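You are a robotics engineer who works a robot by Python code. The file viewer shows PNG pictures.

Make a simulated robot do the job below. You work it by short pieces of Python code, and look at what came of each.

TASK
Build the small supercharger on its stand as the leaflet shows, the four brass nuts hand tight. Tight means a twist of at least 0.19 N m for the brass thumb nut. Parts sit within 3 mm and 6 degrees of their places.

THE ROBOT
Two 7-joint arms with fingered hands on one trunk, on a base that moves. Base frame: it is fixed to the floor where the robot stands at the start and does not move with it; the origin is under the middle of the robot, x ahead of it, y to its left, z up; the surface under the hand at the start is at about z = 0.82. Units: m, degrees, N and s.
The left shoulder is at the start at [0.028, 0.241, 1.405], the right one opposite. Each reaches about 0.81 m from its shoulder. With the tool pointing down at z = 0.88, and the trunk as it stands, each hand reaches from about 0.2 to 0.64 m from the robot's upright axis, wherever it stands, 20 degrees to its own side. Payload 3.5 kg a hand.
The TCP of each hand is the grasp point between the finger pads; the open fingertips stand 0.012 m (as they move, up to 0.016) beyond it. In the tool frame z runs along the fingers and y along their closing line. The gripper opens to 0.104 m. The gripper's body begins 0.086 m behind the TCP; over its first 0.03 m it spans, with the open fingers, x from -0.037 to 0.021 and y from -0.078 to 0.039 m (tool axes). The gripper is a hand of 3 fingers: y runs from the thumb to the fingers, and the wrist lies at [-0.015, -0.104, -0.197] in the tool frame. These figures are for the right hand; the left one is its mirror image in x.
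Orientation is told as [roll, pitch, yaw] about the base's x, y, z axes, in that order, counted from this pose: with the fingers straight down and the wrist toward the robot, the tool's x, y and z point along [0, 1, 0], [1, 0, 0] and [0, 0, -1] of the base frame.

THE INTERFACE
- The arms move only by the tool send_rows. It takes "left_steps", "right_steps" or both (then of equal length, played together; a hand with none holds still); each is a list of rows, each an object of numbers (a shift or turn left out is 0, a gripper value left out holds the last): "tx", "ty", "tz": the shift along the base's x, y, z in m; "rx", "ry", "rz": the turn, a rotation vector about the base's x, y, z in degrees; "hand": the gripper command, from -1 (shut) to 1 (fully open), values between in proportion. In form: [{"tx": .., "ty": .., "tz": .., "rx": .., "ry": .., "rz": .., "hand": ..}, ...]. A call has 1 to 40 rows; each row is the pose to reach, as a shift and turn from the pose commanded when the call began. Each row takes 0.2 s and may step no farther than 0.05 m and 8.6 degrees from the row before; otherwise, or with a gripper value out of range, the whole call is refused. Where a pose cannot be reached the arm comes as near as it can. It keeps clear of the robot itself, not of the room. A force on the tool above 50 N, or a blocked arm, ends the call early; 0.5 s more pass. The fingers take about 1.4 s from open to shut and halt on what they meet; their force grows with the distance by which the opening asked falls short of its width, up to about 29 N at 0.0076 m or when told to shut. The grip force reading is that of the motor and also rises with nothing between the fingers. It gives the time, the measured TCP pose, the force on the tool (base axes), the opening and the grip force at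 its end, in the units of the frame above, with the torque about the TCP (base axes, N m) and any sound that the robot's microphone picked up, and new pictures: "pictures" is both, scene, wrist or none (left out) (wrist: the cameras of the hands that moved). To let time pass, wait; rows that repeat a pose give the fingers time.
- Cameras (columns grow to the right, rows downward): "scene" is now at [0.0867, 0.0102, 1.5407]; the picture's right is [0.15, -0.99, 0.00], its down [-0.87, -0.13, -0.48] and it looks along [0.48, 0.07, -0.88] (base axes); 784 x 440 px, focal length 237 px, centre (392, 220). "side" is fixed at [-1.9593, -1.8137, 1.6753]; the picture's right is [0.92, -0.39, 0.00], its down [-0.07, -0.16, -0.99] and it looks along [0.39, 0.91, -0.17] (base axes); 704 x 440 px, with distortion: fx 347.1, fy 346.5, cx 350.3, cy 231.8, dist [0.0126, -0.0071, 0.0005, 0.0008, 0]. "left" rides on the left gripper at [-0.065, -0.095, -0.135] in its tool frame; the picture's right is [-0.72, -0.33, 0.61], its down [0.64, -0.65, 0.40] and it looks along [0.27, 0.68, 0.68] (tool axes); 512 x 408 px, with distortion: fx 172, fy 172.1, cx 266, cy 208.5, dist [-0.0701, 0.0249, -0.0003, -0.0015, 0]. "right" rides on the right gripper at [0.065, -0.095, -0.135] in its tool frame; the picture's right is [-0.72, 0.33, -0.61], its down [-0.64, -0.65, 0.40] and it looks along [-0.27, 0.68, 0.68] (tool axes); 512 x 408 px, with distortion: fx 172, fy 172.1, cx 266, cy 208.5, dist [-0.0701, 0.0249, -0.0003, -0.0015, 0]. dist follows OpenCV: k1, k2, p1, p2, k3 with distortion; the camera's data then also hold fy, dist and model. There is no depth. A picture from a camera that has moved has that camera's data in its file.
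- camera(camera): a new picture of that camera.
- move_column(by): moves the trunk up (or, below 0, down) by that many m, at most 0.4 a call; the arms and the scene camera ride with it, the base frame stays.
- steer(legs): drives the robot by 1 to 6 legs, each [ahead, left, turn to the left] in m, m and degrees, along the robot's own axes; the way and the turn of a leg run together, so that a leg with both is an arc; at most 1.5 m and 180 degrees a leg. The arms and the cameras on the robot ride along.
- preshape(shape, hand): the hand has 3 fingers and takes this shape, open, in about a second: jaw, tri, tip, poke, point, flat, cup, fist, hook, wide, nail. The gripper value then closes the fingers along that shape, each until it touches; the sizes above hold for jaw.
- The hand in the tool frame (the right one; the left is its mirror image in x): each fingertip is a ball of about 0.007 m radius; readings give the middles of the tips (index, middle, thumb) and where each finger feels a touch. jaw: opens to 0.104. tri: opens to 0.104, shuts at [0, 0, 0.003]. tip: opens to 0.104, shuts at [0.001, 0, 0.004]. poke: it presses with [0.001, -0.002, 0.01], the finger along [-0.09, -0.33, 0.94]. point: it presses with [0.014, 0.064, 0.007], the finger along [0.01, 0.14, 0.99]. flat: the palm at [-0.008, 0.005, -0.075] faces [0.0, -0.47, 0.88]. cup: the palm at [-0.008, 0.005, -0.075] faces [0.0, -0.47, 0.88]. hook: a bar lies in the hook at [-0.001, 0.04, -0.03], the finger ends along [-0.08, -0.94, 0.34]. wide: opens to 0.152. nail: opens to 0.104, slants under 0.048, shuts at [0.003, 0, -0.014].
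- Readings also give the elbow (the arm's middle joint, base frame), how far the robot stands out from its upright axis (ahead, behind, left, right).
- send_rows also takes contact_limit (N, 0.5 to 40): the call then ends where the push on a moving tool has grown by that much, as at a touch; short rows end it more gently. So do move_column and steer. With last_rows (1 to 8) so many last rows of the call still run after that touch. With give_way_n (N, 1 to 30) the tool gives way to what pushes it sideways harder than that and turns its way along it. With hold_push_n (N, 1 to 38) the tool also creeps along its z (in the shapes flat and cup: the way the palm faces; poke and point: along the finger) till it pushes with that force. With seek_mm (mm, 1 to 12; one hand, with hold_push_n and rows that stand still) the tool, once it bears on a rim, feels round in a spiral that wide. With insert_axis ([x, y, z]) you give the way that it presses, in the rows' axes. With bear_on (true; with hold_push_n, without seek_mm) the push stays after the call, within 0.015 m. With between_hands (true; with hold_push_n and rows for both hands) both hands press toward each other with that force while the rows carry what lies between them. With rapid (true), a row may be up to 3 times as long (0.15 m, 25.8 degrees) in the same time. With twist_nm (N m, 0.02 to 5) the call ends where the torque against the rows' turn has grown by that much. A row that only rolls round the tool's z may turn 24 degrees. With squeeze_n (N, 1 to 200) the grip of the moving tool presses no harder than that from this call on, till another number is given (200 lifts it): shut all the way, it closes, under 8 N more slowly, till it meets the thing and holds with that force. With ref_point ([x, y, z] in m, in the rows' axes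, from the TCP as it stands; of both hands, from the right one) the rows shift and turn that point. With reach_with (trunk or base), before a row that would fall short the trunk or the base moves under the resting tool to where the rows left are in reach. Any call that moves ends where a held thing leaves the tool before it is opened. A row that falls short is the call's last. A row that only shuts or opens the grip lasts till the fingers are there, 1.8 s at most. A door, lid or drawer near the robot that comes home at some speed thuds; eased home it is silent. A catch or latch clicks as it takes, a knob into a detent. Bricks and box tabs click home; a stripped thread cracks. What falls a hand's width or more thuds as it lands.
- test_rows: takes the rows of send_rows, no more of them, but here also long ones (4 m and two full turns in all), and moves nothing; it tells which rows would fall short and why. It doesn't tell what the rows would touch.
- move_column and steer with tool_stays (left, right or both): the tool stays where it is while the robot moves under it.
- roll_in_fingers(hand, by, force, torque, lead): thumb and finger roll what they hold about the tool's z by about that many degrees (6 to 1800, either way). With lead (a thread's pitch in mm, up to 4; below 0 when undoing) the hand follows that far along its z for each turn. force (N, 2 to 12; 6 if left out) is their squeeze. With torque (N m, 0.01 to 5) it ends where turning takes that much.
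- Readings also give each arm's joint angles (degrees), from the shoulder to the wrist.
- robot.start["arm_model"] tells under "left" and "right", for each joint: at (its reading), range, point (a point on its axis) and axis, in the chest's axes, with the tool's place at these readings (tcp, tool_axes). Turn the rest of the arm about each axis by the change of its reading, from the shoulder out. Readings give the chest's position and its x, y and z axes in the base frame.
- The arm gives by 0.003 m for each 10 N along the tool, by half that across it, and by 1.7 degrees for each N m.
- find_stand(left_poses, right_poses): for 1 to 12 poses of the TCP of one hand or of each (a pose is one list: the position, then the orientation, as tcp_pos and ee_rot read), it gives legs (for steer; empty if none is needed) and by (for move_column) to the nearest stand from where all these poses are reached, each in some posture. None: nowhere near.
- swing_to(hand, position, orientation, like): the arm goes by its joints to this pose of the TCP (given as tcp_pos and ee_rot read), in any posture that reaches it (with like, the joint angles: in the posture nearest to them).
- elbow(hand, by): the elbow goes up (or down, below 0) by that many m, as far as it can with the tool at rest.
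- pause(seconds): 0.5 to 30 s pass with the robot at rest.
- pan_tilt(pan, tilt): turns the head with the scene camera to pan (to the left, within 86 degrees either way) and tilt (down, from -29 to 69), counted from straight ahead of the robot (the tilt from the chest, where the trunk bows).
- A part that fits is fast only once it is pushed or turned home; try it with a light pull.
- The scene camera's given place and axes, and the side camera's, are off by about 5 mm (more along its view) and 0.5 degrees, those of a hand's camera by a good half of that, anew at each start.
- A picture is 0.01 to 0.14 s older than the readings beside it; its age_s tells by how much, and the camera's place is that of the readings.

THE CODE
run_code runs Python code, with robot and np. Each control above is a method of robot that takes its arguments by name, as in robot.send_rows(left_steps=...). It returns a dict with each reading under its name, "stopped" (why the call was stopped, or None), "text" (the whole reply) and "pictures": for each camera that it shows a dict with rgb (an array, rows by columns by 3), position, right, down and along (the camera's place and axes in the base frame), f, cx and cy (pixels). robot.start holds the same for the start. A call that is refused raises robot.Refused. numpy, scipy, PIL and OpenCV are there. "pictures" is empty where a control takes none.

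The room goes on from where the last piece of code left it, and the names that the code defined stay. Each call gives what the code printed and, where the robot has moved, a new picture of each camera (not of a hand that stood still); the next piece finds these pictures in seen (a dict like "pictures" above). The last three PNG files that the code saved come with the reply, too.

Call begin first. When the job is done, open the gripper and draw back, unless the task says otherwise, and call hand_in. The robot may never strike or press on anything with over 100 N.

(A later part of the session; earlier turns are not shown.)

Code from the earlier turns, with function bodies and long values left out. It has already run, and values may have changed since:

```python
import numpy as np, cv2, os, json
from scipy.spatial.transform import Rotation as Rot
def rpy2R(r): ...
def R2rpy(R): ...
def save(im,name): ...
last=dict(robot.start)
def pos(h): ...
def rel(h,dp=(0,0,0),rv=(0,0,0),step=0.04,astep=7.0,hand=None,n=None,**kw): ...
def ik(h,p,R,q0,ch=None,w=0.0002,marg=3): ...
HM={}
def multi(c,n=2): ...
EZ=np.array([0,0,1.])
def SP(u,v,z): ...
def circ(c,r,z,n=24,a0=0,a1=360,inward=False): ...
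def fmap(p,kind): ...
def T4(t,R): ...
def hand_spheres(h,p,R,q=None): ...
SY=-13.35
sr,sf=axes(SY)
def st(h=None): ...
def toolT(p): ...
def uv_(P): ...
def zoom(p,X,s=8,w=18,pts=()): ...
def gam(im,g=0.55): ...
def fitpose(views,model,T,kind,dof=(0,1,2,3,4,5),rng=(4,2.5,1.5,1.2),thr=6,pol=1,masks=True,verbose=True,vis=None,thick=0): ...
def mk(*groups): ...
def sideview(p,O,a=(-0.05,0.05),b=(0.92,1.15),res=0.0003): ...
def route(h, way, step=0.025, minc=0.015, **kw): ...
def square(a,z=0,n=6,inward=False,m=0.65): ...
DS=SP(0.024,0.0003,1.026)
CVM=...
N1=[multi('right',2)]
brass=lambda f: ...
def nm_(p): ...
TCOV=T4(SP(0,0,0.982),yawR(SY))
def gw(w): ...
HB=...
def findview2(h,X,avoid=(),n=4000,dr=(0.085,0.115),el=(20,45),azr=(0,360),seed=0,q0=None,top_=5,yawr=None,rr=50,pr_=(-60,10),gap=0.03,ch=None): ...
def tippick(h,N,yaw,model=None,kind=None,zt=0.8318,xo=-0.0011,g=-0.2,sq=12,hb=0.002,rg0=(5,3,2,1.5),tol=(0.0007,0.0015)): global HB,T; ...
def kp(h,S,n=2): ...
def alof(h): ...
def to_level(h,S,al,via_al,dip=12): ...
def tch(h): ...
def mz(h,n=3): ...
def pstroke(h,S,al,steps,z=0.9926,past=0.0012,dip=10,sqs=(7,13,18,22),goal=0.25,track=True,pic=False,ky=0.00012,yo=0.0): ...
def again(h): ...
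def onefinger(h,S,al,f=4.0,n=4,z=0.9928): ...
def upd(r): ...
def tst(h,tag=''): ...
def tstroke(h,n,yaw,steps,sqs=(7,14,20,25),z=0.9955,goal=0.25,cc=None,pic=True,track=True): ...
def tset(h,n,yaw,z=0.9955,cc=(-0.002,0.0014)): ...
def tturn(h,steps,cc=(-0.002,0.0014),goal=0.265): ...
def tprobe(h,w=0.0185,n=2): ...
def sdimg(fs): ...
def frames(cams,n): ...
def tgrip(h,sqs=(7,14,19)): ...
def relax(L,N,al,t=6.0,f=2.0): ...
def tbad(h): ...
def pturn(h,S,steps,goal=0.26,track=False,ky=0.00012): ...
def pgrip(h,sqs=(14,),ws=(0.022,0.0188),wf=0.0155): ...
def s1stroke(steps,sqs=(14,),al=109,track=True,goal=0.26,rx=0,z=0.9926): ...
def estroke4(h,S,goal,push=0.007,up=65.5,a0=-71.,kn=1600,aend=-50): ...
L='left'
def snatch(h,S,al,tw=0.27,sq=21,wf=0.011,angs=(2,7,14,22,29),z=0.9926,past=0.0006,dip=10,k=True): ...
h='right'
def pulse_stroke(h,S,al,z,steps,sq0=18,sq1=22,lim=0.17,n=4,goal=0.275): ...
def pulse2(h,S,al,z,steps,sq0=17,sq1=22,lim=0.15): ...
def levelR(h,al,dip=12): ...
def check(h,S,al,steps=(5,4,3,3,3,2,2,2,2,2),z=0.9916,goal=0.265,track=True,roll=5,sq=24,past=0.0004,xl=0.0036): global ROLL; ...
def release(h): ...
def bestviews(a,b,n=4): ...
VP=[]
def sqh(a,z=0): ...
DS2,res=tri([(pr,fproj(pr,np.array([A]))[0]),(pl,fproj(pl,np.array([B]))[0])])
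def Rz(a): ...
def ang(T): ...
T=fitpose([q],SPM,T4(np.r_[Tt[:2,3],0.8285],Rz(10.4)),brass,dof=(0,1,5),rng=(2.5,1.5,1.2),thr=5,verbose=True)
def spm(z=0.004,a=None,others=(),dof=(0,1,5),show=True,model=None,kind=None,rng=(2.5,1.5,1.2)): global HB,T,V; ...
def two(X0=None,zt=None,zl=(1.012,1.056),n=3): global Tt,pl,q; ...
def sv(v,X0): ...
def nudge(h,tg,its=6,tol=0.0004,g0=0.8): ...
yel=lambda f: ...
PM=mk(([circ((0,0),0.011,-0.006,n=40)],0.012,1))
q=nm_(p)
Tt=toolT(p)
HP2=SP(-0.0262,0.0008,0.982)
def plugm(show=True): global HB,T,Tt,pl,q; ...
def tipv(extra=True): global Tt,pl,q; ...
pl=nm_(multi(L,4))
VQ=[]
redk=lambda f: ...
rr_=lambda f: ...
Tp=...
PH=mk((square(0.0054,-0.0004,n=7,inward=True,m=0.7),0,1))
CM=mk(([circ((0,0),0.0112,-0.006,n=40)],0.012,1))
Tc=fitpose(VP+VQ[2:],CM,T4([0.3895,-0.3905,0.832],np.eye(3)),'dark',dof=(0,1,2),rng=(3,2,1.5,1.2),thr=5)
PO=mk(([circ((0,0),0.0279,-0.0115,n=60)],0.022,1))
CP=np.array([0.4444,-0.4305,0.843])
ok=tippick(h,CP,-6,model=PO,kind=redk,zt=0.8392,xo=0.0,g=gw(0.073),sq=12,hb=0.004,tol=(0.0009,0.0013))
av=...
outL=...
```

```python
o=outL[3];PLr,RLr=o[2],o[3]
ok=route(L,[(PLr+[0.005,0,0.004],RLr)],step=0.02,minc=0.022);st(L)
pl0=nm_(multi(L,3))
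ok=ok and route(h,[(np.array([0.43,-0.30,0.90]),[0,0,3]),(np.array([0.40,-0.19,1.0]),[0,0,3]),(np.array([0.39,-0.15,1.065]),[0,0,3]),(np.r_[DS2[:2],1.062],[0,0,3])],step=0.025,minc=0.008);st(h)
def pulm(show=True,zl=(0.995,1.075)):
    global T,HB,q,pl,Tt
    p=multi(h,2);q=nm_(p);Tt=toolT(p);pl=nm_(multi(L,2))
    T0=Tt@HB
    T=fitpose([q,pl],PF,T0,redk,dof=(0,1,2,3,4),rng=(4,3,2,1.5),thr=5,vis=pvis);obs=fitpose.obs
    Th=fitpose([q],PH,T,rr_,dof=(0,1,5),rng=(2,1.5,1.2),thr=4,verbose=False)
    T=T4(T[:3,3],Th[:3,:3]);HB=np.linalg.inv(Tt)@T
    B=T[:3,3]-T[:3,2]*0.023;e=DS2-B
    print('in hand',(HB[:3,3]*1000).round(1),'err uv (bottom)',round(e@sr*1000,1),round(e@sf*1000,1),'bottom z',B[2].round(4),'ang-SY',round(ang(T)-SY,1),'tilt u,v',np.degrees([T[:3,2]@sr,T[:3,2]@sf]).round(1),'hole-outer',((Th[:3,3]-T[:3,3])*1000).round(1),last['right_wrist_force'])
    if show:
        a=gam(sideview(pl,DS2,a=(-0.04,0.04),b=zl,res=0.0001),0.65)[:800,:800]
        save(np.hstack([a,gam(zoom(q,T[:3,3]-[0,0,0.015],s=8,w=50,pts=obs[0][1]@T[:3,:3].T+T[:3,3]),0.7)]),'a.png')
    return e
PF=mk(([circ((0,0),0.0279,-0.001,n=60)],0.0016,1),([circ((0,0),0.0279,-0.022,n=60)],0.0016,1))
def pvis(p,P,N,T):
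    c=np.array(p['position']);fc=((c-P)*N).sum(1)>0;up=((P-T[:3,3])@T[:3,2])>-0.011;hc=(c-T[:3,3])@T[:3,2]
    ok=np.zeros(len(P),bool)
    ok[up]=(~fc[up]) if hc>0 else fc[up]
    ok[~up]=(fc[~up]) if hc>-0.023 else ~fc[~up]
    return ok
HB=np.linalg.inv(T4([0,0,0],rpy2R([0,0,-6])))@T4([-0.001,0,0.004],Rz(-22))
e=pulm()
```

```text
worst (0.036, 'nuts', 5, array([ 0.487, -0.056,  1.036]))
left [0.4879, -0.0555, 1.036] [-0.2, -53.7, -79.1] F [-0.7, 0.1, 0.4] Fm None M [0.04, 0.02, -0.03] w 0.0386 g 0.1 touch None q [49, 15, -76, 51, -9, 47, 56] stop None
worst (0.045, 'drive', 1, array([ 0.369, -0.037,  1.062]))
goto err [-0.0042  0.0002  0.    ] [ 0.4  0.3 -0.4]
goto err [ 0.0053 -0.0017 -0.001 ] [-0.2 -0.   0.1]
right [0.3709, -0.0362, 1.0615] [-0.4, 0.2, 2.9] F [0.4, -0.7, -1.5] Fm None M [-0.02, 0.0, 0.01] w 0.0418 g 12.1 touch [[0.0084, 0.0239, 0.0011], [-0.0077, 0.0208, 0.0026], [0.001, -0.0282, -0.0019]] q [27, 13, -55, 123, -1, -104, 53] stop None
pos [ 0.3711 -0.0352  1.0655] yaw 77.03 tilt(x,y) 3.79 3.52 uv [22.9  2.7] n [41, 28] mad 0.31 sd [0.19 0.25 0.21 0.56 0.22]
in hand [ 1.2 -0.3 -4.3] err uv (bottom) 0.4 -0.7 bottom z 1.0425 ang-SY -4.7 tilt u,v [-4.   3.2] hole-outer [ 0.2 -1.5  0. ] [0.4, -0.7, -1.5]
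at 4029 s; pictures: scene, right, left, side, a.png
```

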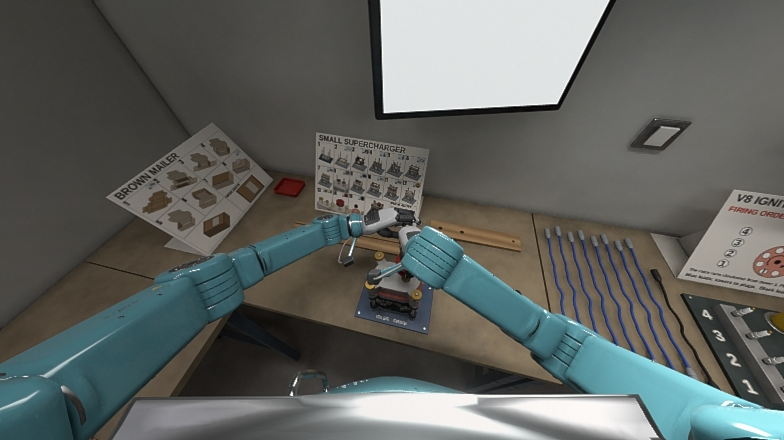

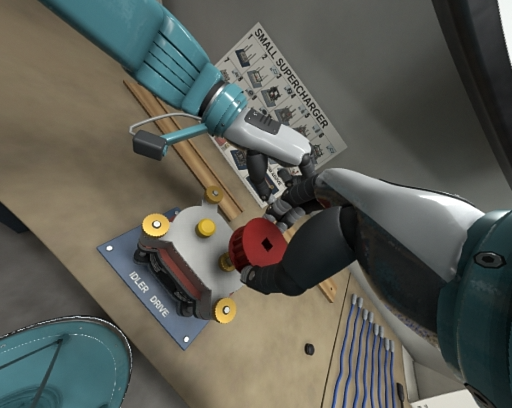

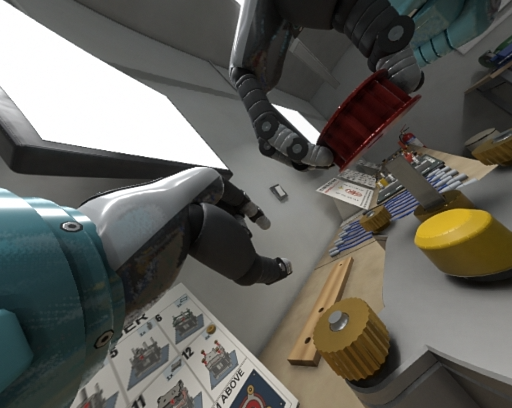

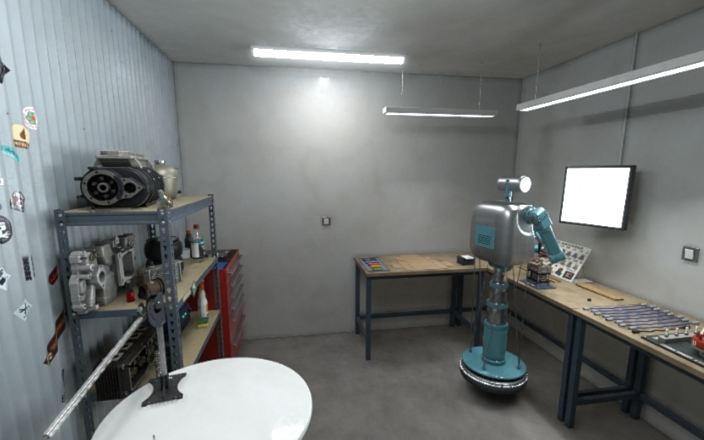

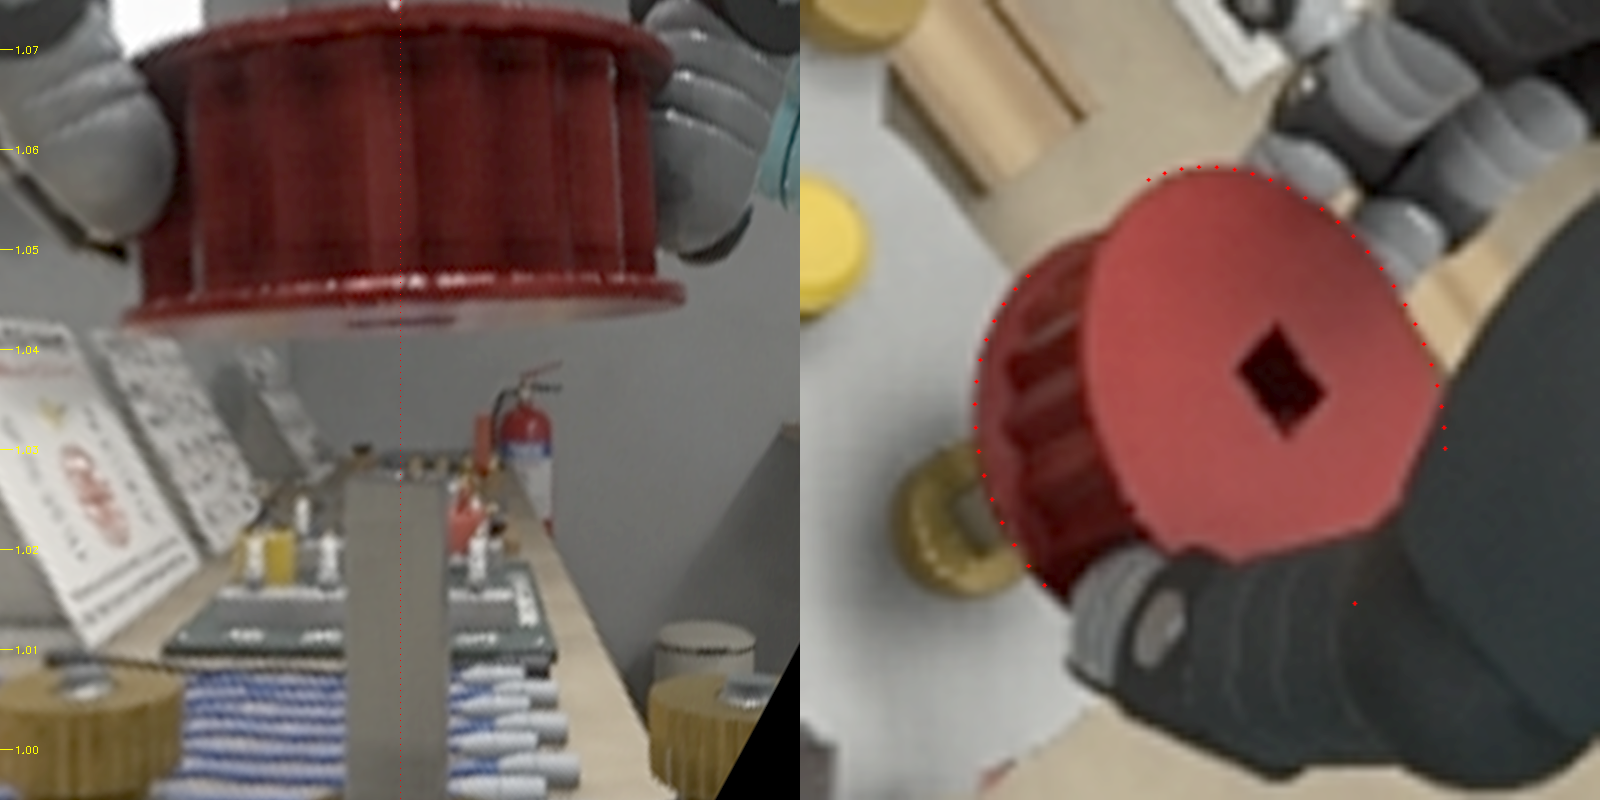

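```python
PF=mk(([circ((0,0),0.0279,-0.0003,n=72)],0,1),([circ((0,0),0.0279,-0.0227,n=72)],0,1),(square(0.0054,-0.0004,n=7,inward=True,m=0.7),0,1))
IDX=np.r_[np.zeros(72),np.ones(72),np.full(28,2)]
def pv(v,f,tag): w=dict(v);m=f(v['rgb'].astype(np.float32));w['rgb']=np.dstack([m,m,m]);w['tag']=tag;return w
first=lambda f:f[...,0]
def pvis(p,P,N,T):
    c=np.array(p['position']);d=c-T[:3,3];d-=T[:3,2]*(d@T[:3,2]);d/=np.linalg.norm(d);cs=N@d;hc=(c-T[:3,3])@T[:3,2]
    if p['tag']=='sil':
        top_=(IDX==0)&((cs<0.15) if hc>0 else (cs>0.05))
        near=hc>-0.0227+0.002
        bot=(IDX==1)&((cs>0.05) if near else (cs<0.15))
        if abs(hc+0.0227)<0.004: bot&=False
        return top_|bot
    return ((IDX==0)&(cs>0.5))|(IDX==2)
def pulm(show=True,zl=(0.995,1.075),new=True):
    global T,HB,q,pl,Tt
    if new: p=multi(h,2);q=nm_(p);Tt=toolT(p);pl=nm_(multi(L,2))
    V=[pv(q,redk,'sil'),pv(q,rr_,'face'),pv(pl,redk,'sil')]
    T=fitpose(V,PF,Tt@HB,first,rng=(3,2,1.5,1.2),thr=5,vis=pvis);obs=fitpose.obs;HB=np.linalg.inv(Tt)@T
    B=T[:3,3]-T[:3,2]*0.023;e=DS2-B
    print('in hand',(HB[:3,3]*1000).round(1),'err uv (bottom)',round(e@sr*1000,1),round(e@sf*1000,1),'bottom z',B[2].round(4),'ang-SY',round(ang(T)-SY,1),'tilt u,v',np.degrees([T[:3,2]@sr,T[:3,2]@sf]).round(1),last['right_wrist_force'])
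    if show:
        a=gam(sideview(pl,DS2,a=(-0.04,0.04),b=zl,res=0.0001),0.65)[:800,:800]
        W=lambda i:obs[i][1]@T[:3,:3].T+T[:3,3]
        save(np.hstack([a,gam(zoom(q,T[:3,3]-[0,0,0.015],s=8,w=50,pts=np.vstack([W(0),W(1)])),0.7)]),'a.png')
        save(gam(zoom(pl,T[:3,3]-[0,0,0.012],s=6,w=70,pts=W(2)),0.7),'b.png')
    return e
R0=Rot.from_rotvec(np.cross(EZ,sr)*np.radians(2.5)+np.cross(EZ,sf)*np.radians(3.1)).as_matrix()@Rz(-14)
HB=np.linalg.inv(Tt)@T4(T[:3,3]+sr*0.0015,R0)
e=pulm(new=False)
```

```text
pos [ 0.3704 -0.0364  1.0662] yaw 73.90 tilt(x,y) 3.16 -1.48 uv [24.1  2.3] n [51, 45, 49] mad 0.25 sd [0.09 0.06 0.05 0.2  0.18 1.91]
in hand [ 0.1 -1.1 -5.1] err uv (bottom) 1.1 -0.2 bottom z 1.0433 ang-SY -2.7 tilt u,v [0.7 3.4] [0.4, -0.7, -1.5]
at 4029 s; pictures: a.png, b.png
```

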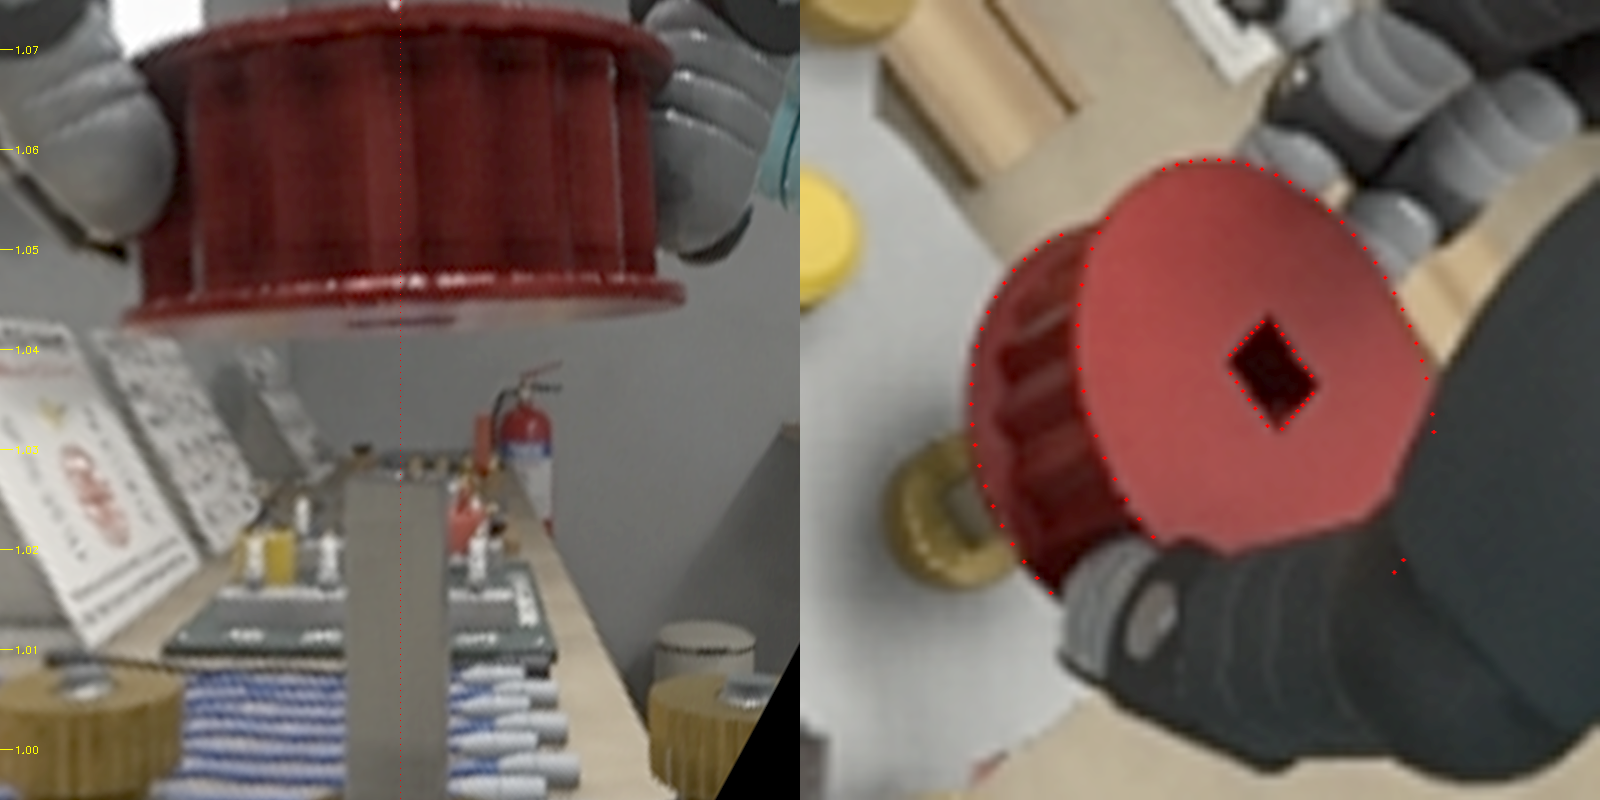

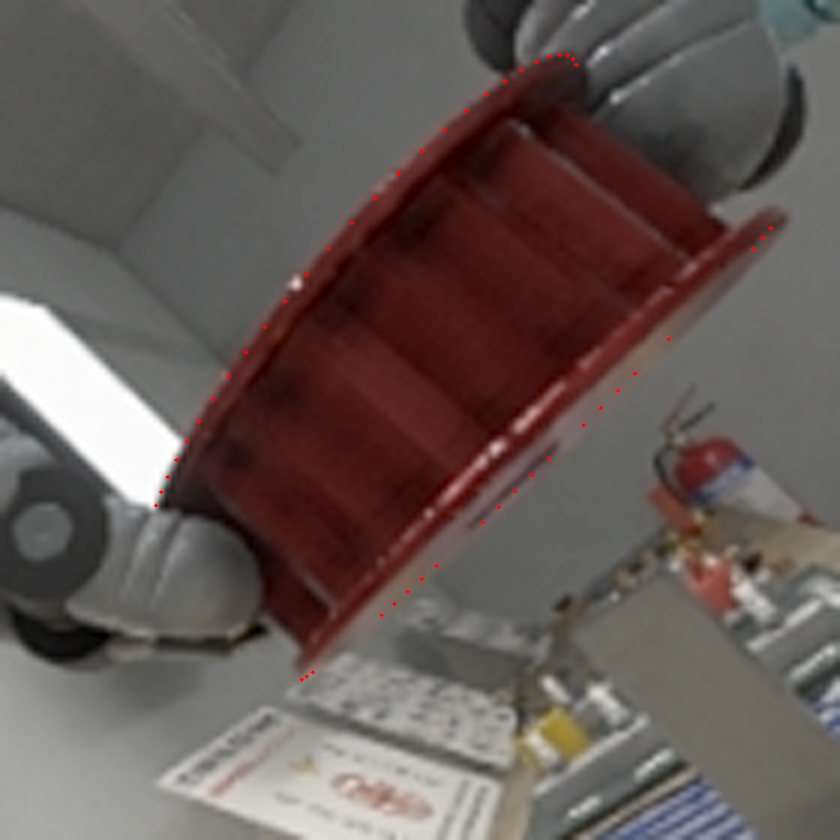

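```python
def pstep(z,g=0.8,tilt=1.0,dyaw=0,off=(0,0),**kw):
    B=T[:3,3]-T[:3,2]*0.023;d=np.r_[g*(DS2+sr*off[0]+sf*off[1]-B)[:2],z-B[2]]
    w=np.degrees(np.cross(T[:3,2],EZ))*tilt+EZ*dyaw
    rel(h,d,w,ref_point=[float(a) for a in B-pos(h)],step=0.003,astep=2,**kw)
pstep(1.033,dyaw=1.0);e=pulm();st(h)
```

```text
pos [ 0.4466 -0.1301  1.1576] yaw 41.23 tilt(x,y) -36.58 44.03 uv [97.8 98.1] n [51, 45, 6] mad 0.17 sd [0.22 0.16 0.22 0.7  0.85 0.27]
in hand [ 0.9 -2.3 -7.4] err uv (bottom) -86.7 -115.8 bottom z 1.1567 ang-SY 49.2 tilt u,v [-34.4 -45.8] [-0.5, 0.0, -0.2]
right [0.3697, -0.0375, 1.0505] [-2.1, -3.2, 3.8] F [-0.5, 0.0, -0.2] Fm None M [0.05, 0.01, 0.0] w 0.0417 g 12.0 touch [[0.0077, 0.0241, 0.0012], [-0.0079, 0.0224, 0.0035], [0.0007, -0.0274, -0.0005]] q [26, 15, -58, 123, -6, -101, 54] stop None
at 4030 s; pictures: scene, right, side, a.png, b.png
```

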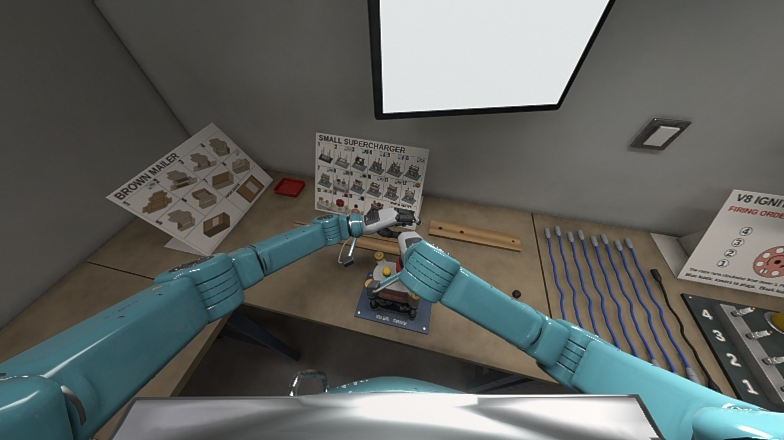

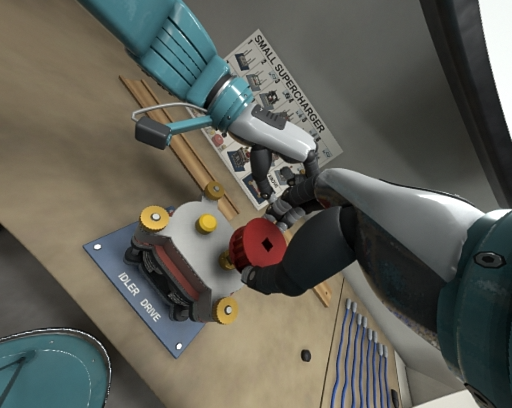

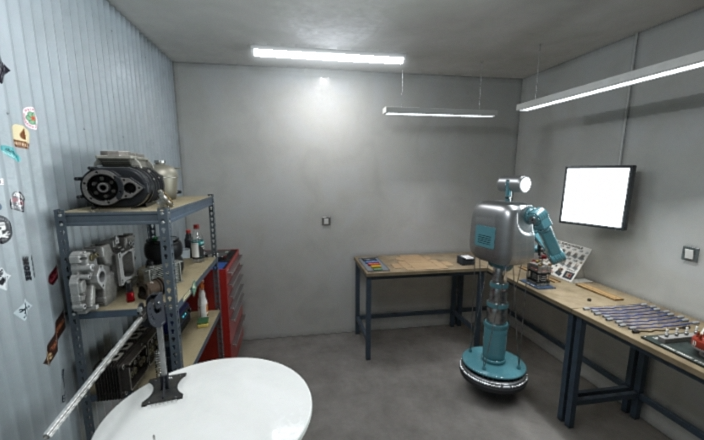

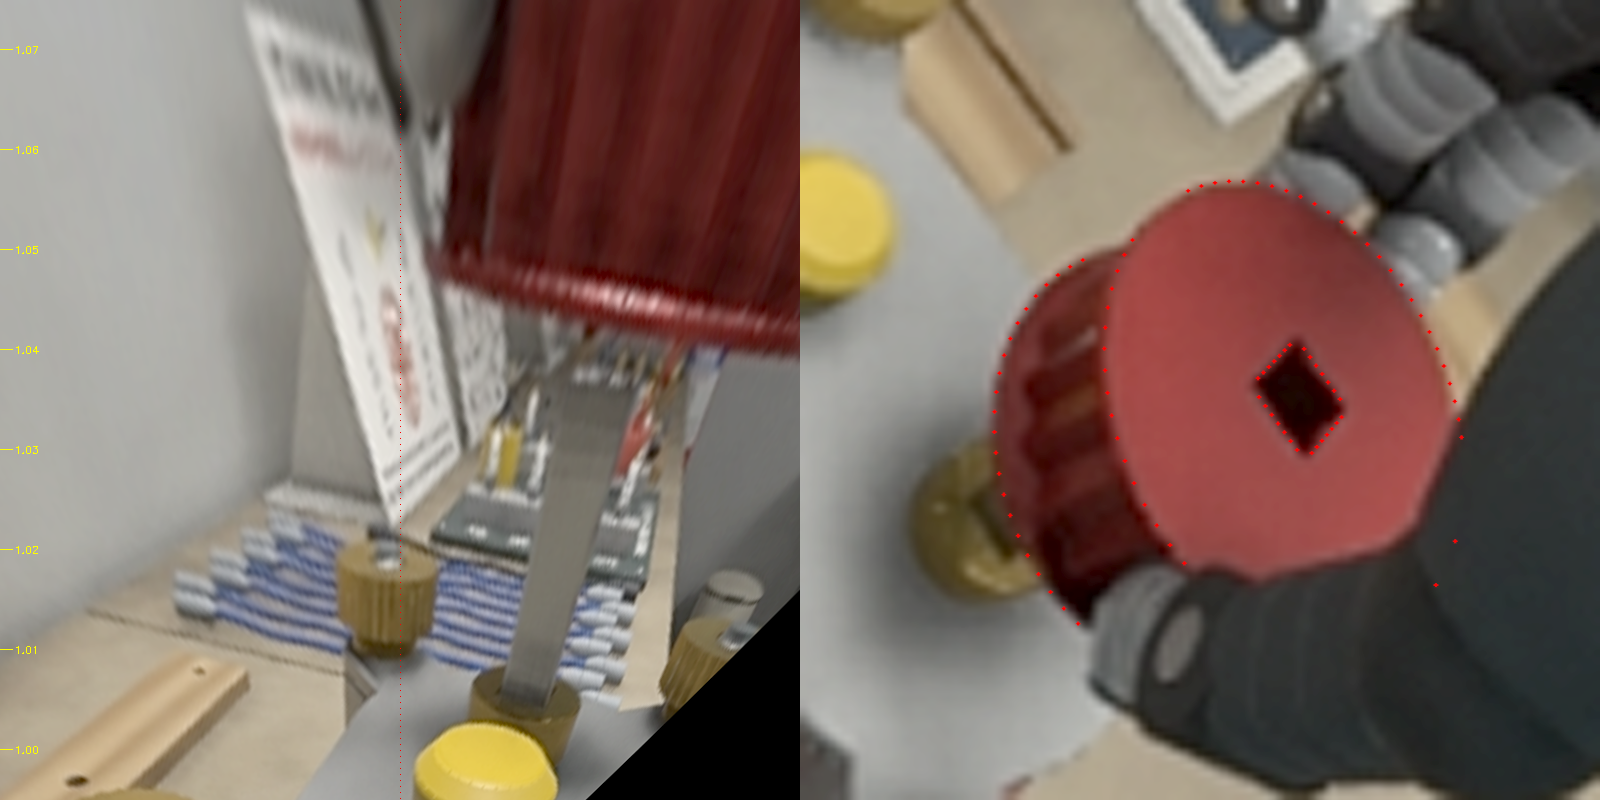

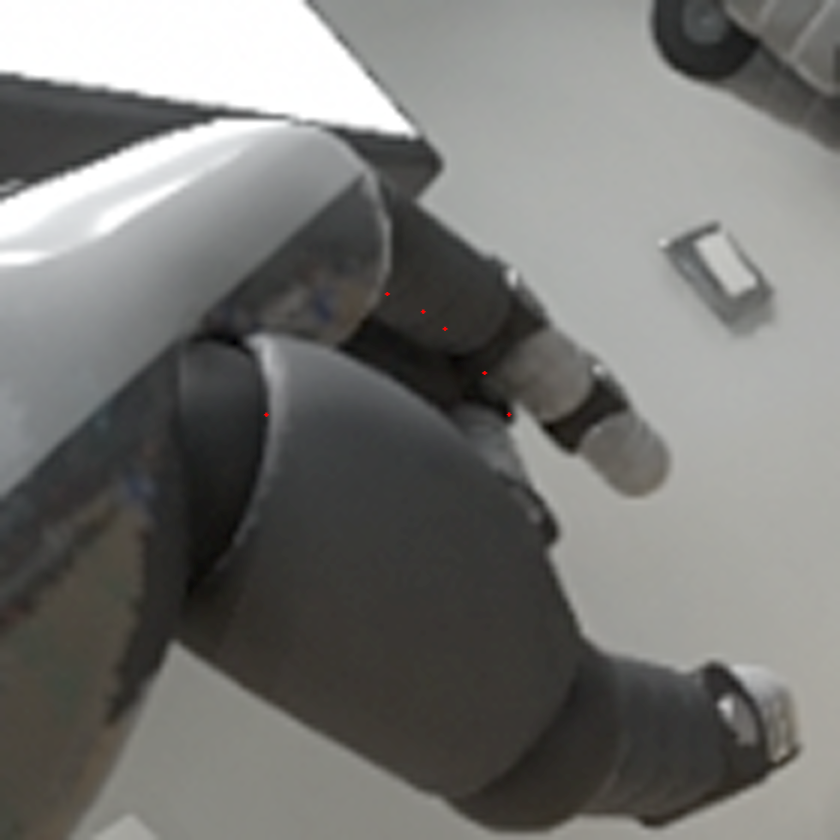

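```python
R0=np.array([[0,1,0],[1,0,0],[0,0,-1.]])
p=multi(h,1);print(toolT(p)[:3,3],pos(h),np.round(R2rpy(toolT(p)[:3,:3]),1))
HB[:3,3]=[0.0001,-0.0011,-0.0051]
e=pulm()
```

```text
[ 0.3696 -0.0382  1.0505] [ 0.3697 -0.0375  1.0505] [-2.1 -3.2  3.7]
pos [ 0.3685 -0.0383  1.0554] yaw 75.81 tilt(x,y) -0.39 0.33 uv [26.5  0.9] n [49, 45, 56] mad 0.22 sd [0.07 0.07 0.06 0.17 0.09 1.51]
in hand [-0.2 -0.8 -5. ] err uv (bottom) -1.6 -0.4 bottom z 1.0324 ang-SY -0.8 tilt u,v [-0.2 -0.5] [-0.5, 0.0, -0.2]
at 4030 s; pictures: a.png, b.png
```

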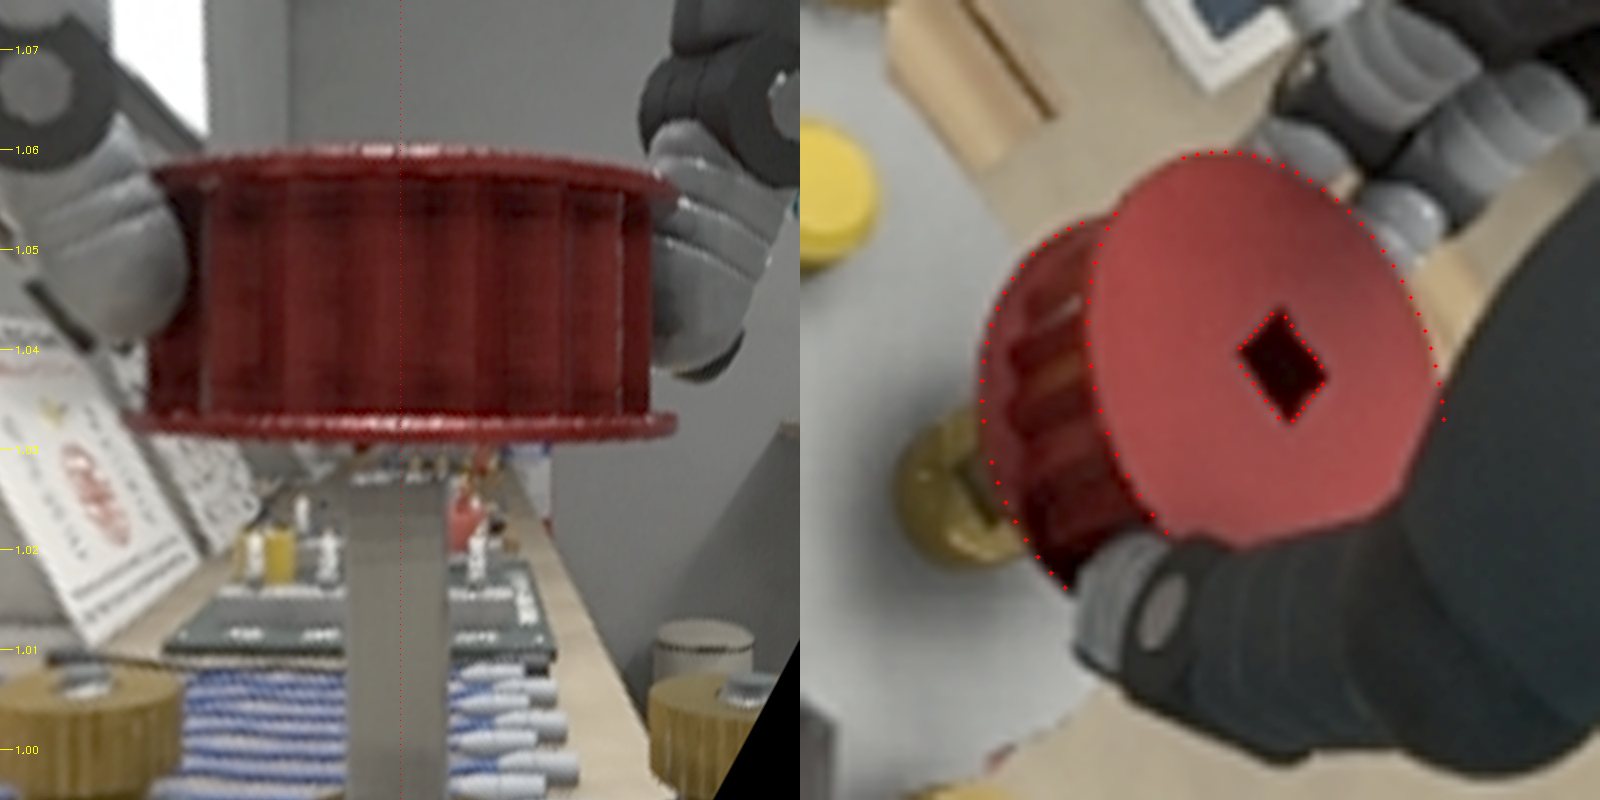

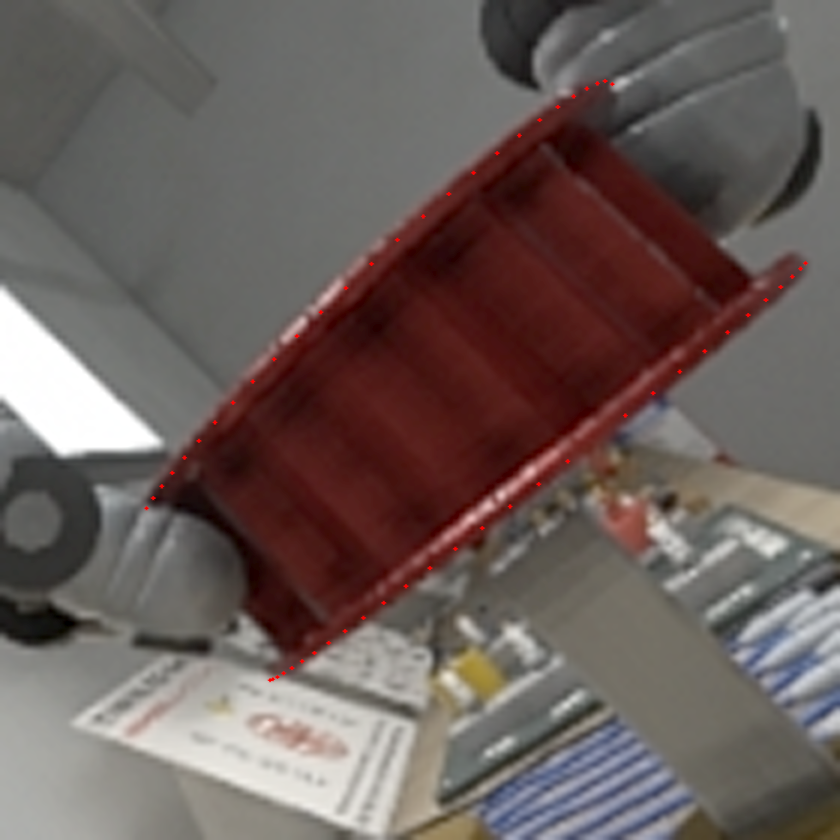

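```python
SP10=mk(([circ((0,0),0.012,-0.005,n=48)],0.0092,1))
def reg(show=True):
    v2=dict(q);v2['mask']=HM[h];TC_=fitpose([v2],CVM,TCOV,'gray',dof=(0,1,5),rng=(3,2,1.5,1.2))
    m=(fmap(q,redk)>25)&(q['rgb'][...,1].astype(int)<0.62*q['rgb'][...,0]);m=cv2.dilate(m.astype(np.uint8),np.ones((3,3),np.uint8))
    v3=dict(q);v3['mask']=np.maximum(m,HM[h]>0).astype(np.uint8)
    Ts=fitpose([v3],SP10,T4(np.r_[DS2[:2],0.9922],np.eye(3)),brass,dof=(0,1),rng=(2.5,2,1.5,1.2),thr=4);o1=fitpose.obs[0][1]+Ts[:3,3]
    Tg=fitpose([v3],PM,T4(np.r_[HP2[:2],0.9998],np.eye(3)),yel,dof=(0,1),rng=(2.5,2,1.5,1.2),thr=4)
    if show: save(gam(sideview(q,DS2,a=(-0.04,0.04),b=(0.965,1.085),res=0.00012),0.65),'c.png')
    return Ts
Ts=reg();print(uv_(DS2),uv_(np.array(q['position'])))
```

```text
pos [ 0.3742 -0.0117  0.982 ] yaw -13.64 tilt(x,y) 0.00 0.00 uv [-0.7  0.3] n [69] mad 0.35 sd [0.13 0.16 0.24]
pos [ 0.3695 -0.0377  0.9922] yaw 90.00 tilt(x,y) 0.00 0.00 uv [25.6  1.7] n [16] mad 0.13 sd [0.11 0.12]
pos [0.3807 0.013  0.9998] yaw 90.00 tilt(x,y) 0.00 0.00 uv [-26.3   1. ] n [37] mad 0.10 sd [0.04 0.04]
[0.0249 0.0007 1.027 ] [-0.0123 -0.1135  1.172 ]
at 4030 s; pictures: c.png
```

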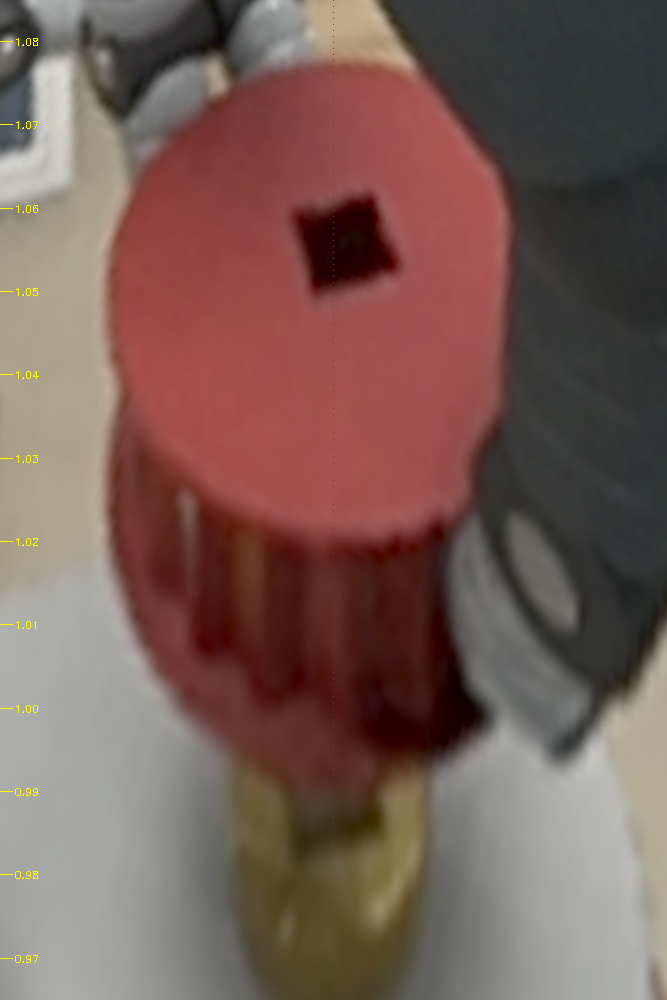

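```python
tg=Tt[:3,3]+sr*-0.0018+sf*0.0001+[0,0,-0.0025]
nudge(h,tg,its=5,tol=0.0004);e=pulm();Ts=reg()
```

```text
nudge err [-0.2 -0.3 -0.1] 3
pos [ 0.3689 -0.0368  1.053 ] yaw 77.26 tilt(x,y) -0.52 -0.59 uv [24.9  0.9] n [51, 46, 52] mad 0.22 sd [0.06 0.06 0.07 0.16 0.12 1.52]
in hand [-0.6 -1.2 -5.1] err uv (bottom) 0.3 -0.3 bottom z 1.03 ang-SY 0.6 tilt u,v [ 0.7 -0.4] [0.4, 0.3, -2.1]
pos [ 0.3747 -0.0121  0.982 ] yaw -13.10 tilt(x,y) 0.00 0.00 uv [-0.4  0.9] n [68] mad 0.47 sd [0.16 0.27 0.23]
pos [ 0.3696 -0.036   0.9922] yaw 90.00 tilt(x,y) 0.00 0.00 uv [24.   1.5] n [14] mad 0.19 sd [0.36 0.19]
pos [0.3812 0.0128 0.9998] yaw 90.00 tilt(x,y) 0.00 0.00 uv [-26.2   1.5] n [37] mad 0.16 sd [0.06 0.06]
at 4032 s; pictures: scene, side, a.png, b.png, c.png
```

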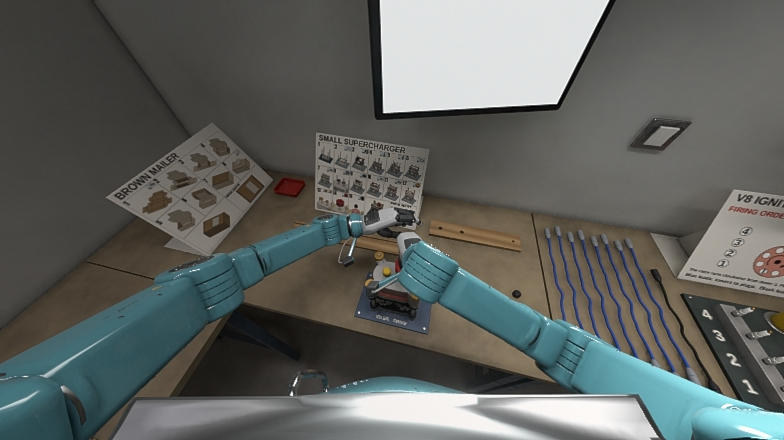

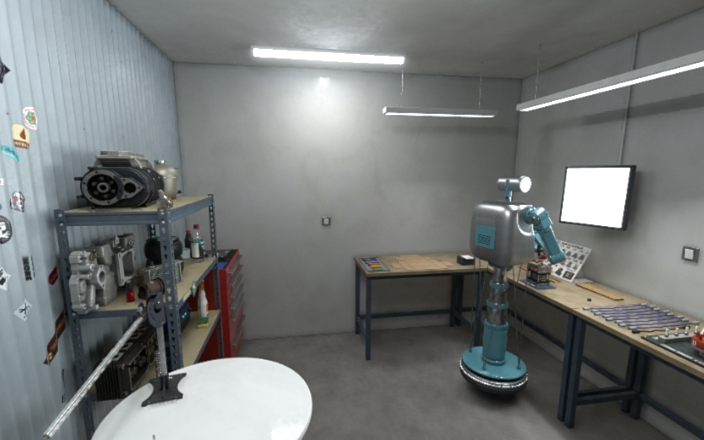

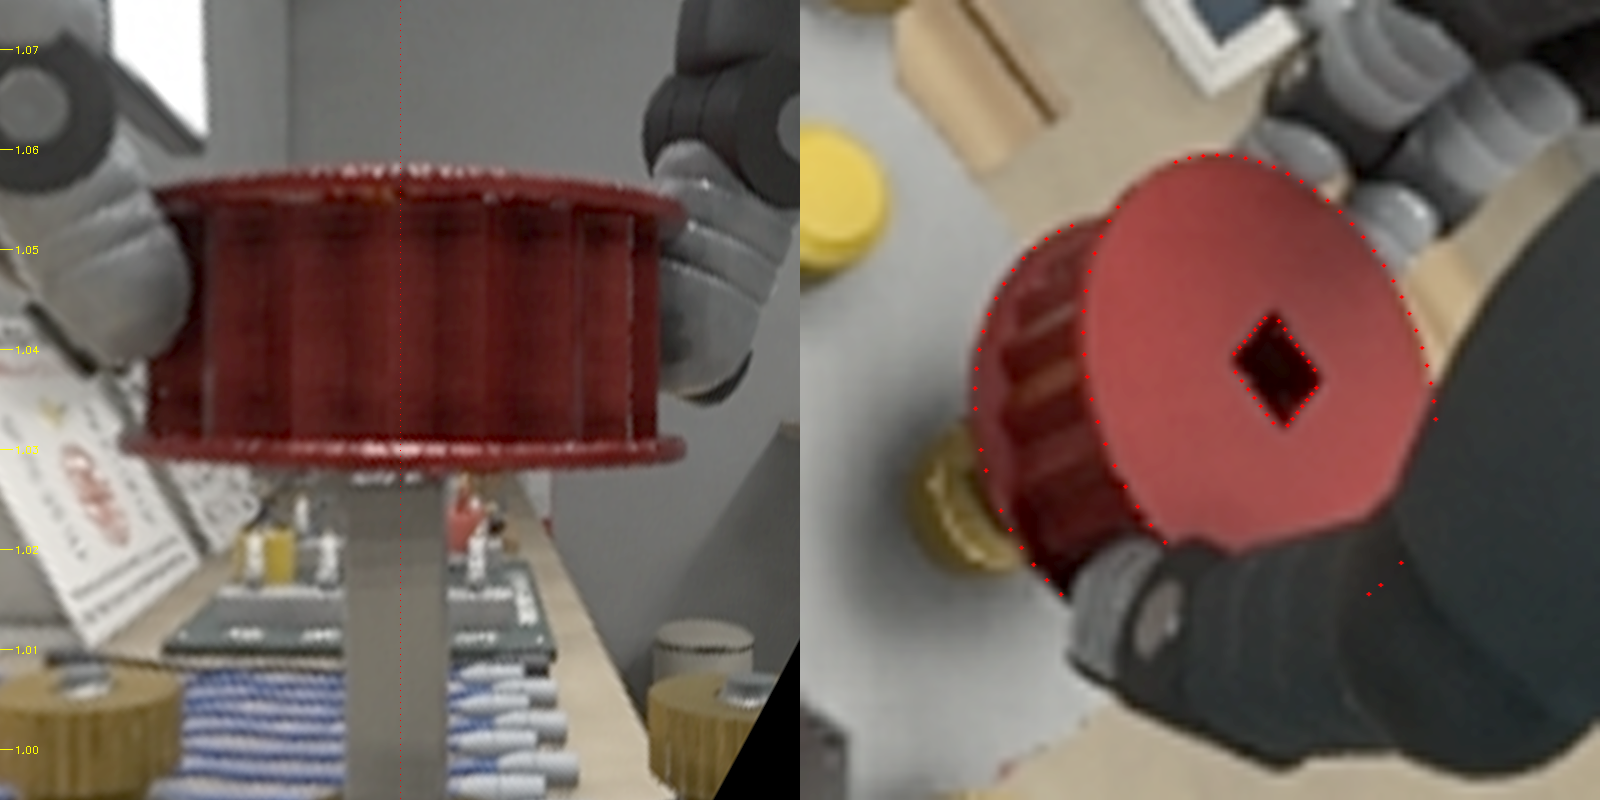

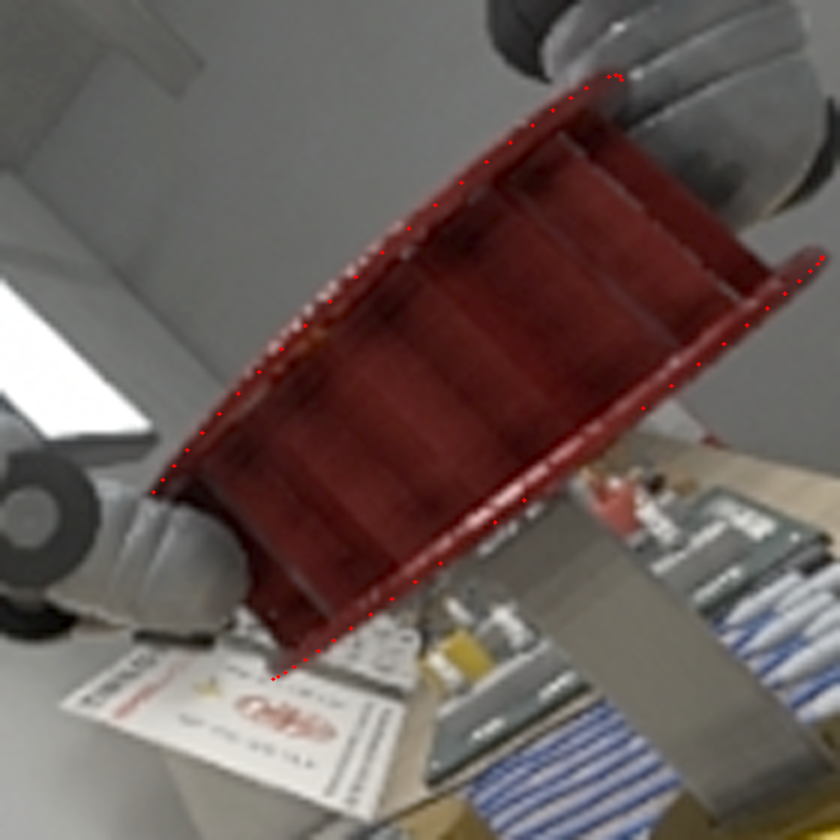

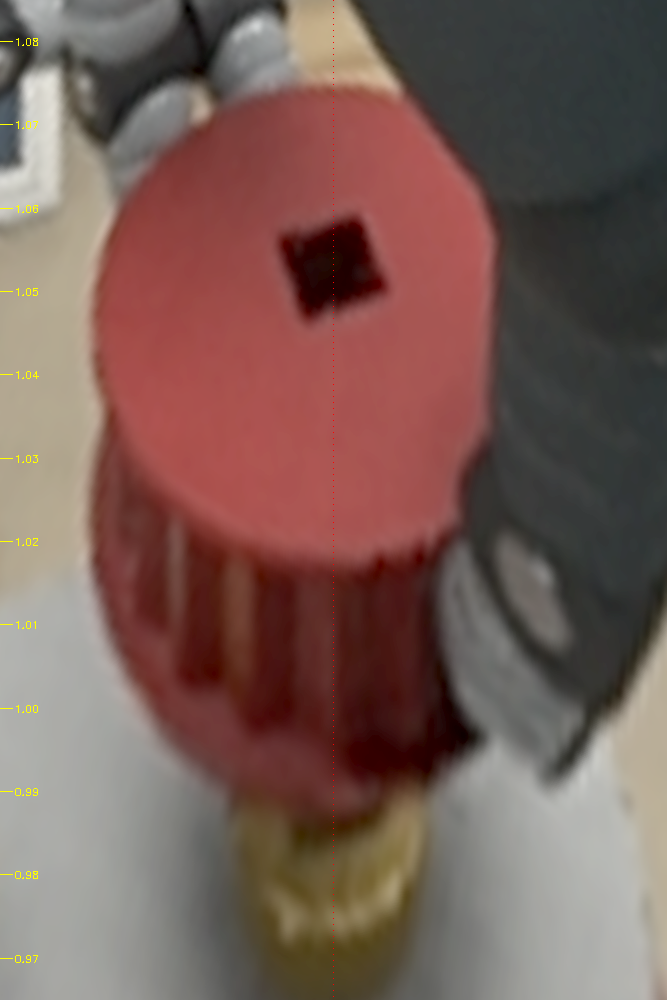

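```python
rel(h,sf*0.0006+[0,0,-0.001])
rel(h,[0,0,-0.008],step=0.001,contact_limit=3.0);st(h);e=pulm(zl=(0.985,1.065))
```

```text
right [0.3713, -0.0352, 1.0385] [-2.2, -3.0, 3.6] F [1.1, -0.3, -1.9] Fm None M [0.01, 0.04, 0.01] w 0.0421 g 11.8 touch [[0.0084, 0.0231, 0.001], [-0.0083, 0.0209, 0.0031], [0.0005, -0.0282, -0.001]] q [25, 15, -58, 121, -6, -99, 54] stop None
pos [ 0.3699 -0.0361  1.0435] yaw 78.11 tilt(x,y) -0.50 -0.28 uv [24.   1.7] n [46, 45, 53] mad 0.28 sd [0.08 0.11 0.11 0.26 0.13 2.27]
in hand [-0.7 -1.4 -5.1] err uv (bottom) 1.0 -1.2 bottom z 1.0205 ang-SY 1.5 tilt u,v [ 0.4 -0.4] [1.1, -0.3, -1.9]
at 4034 s; pictures: scene, right, side, a.png, b.png
```

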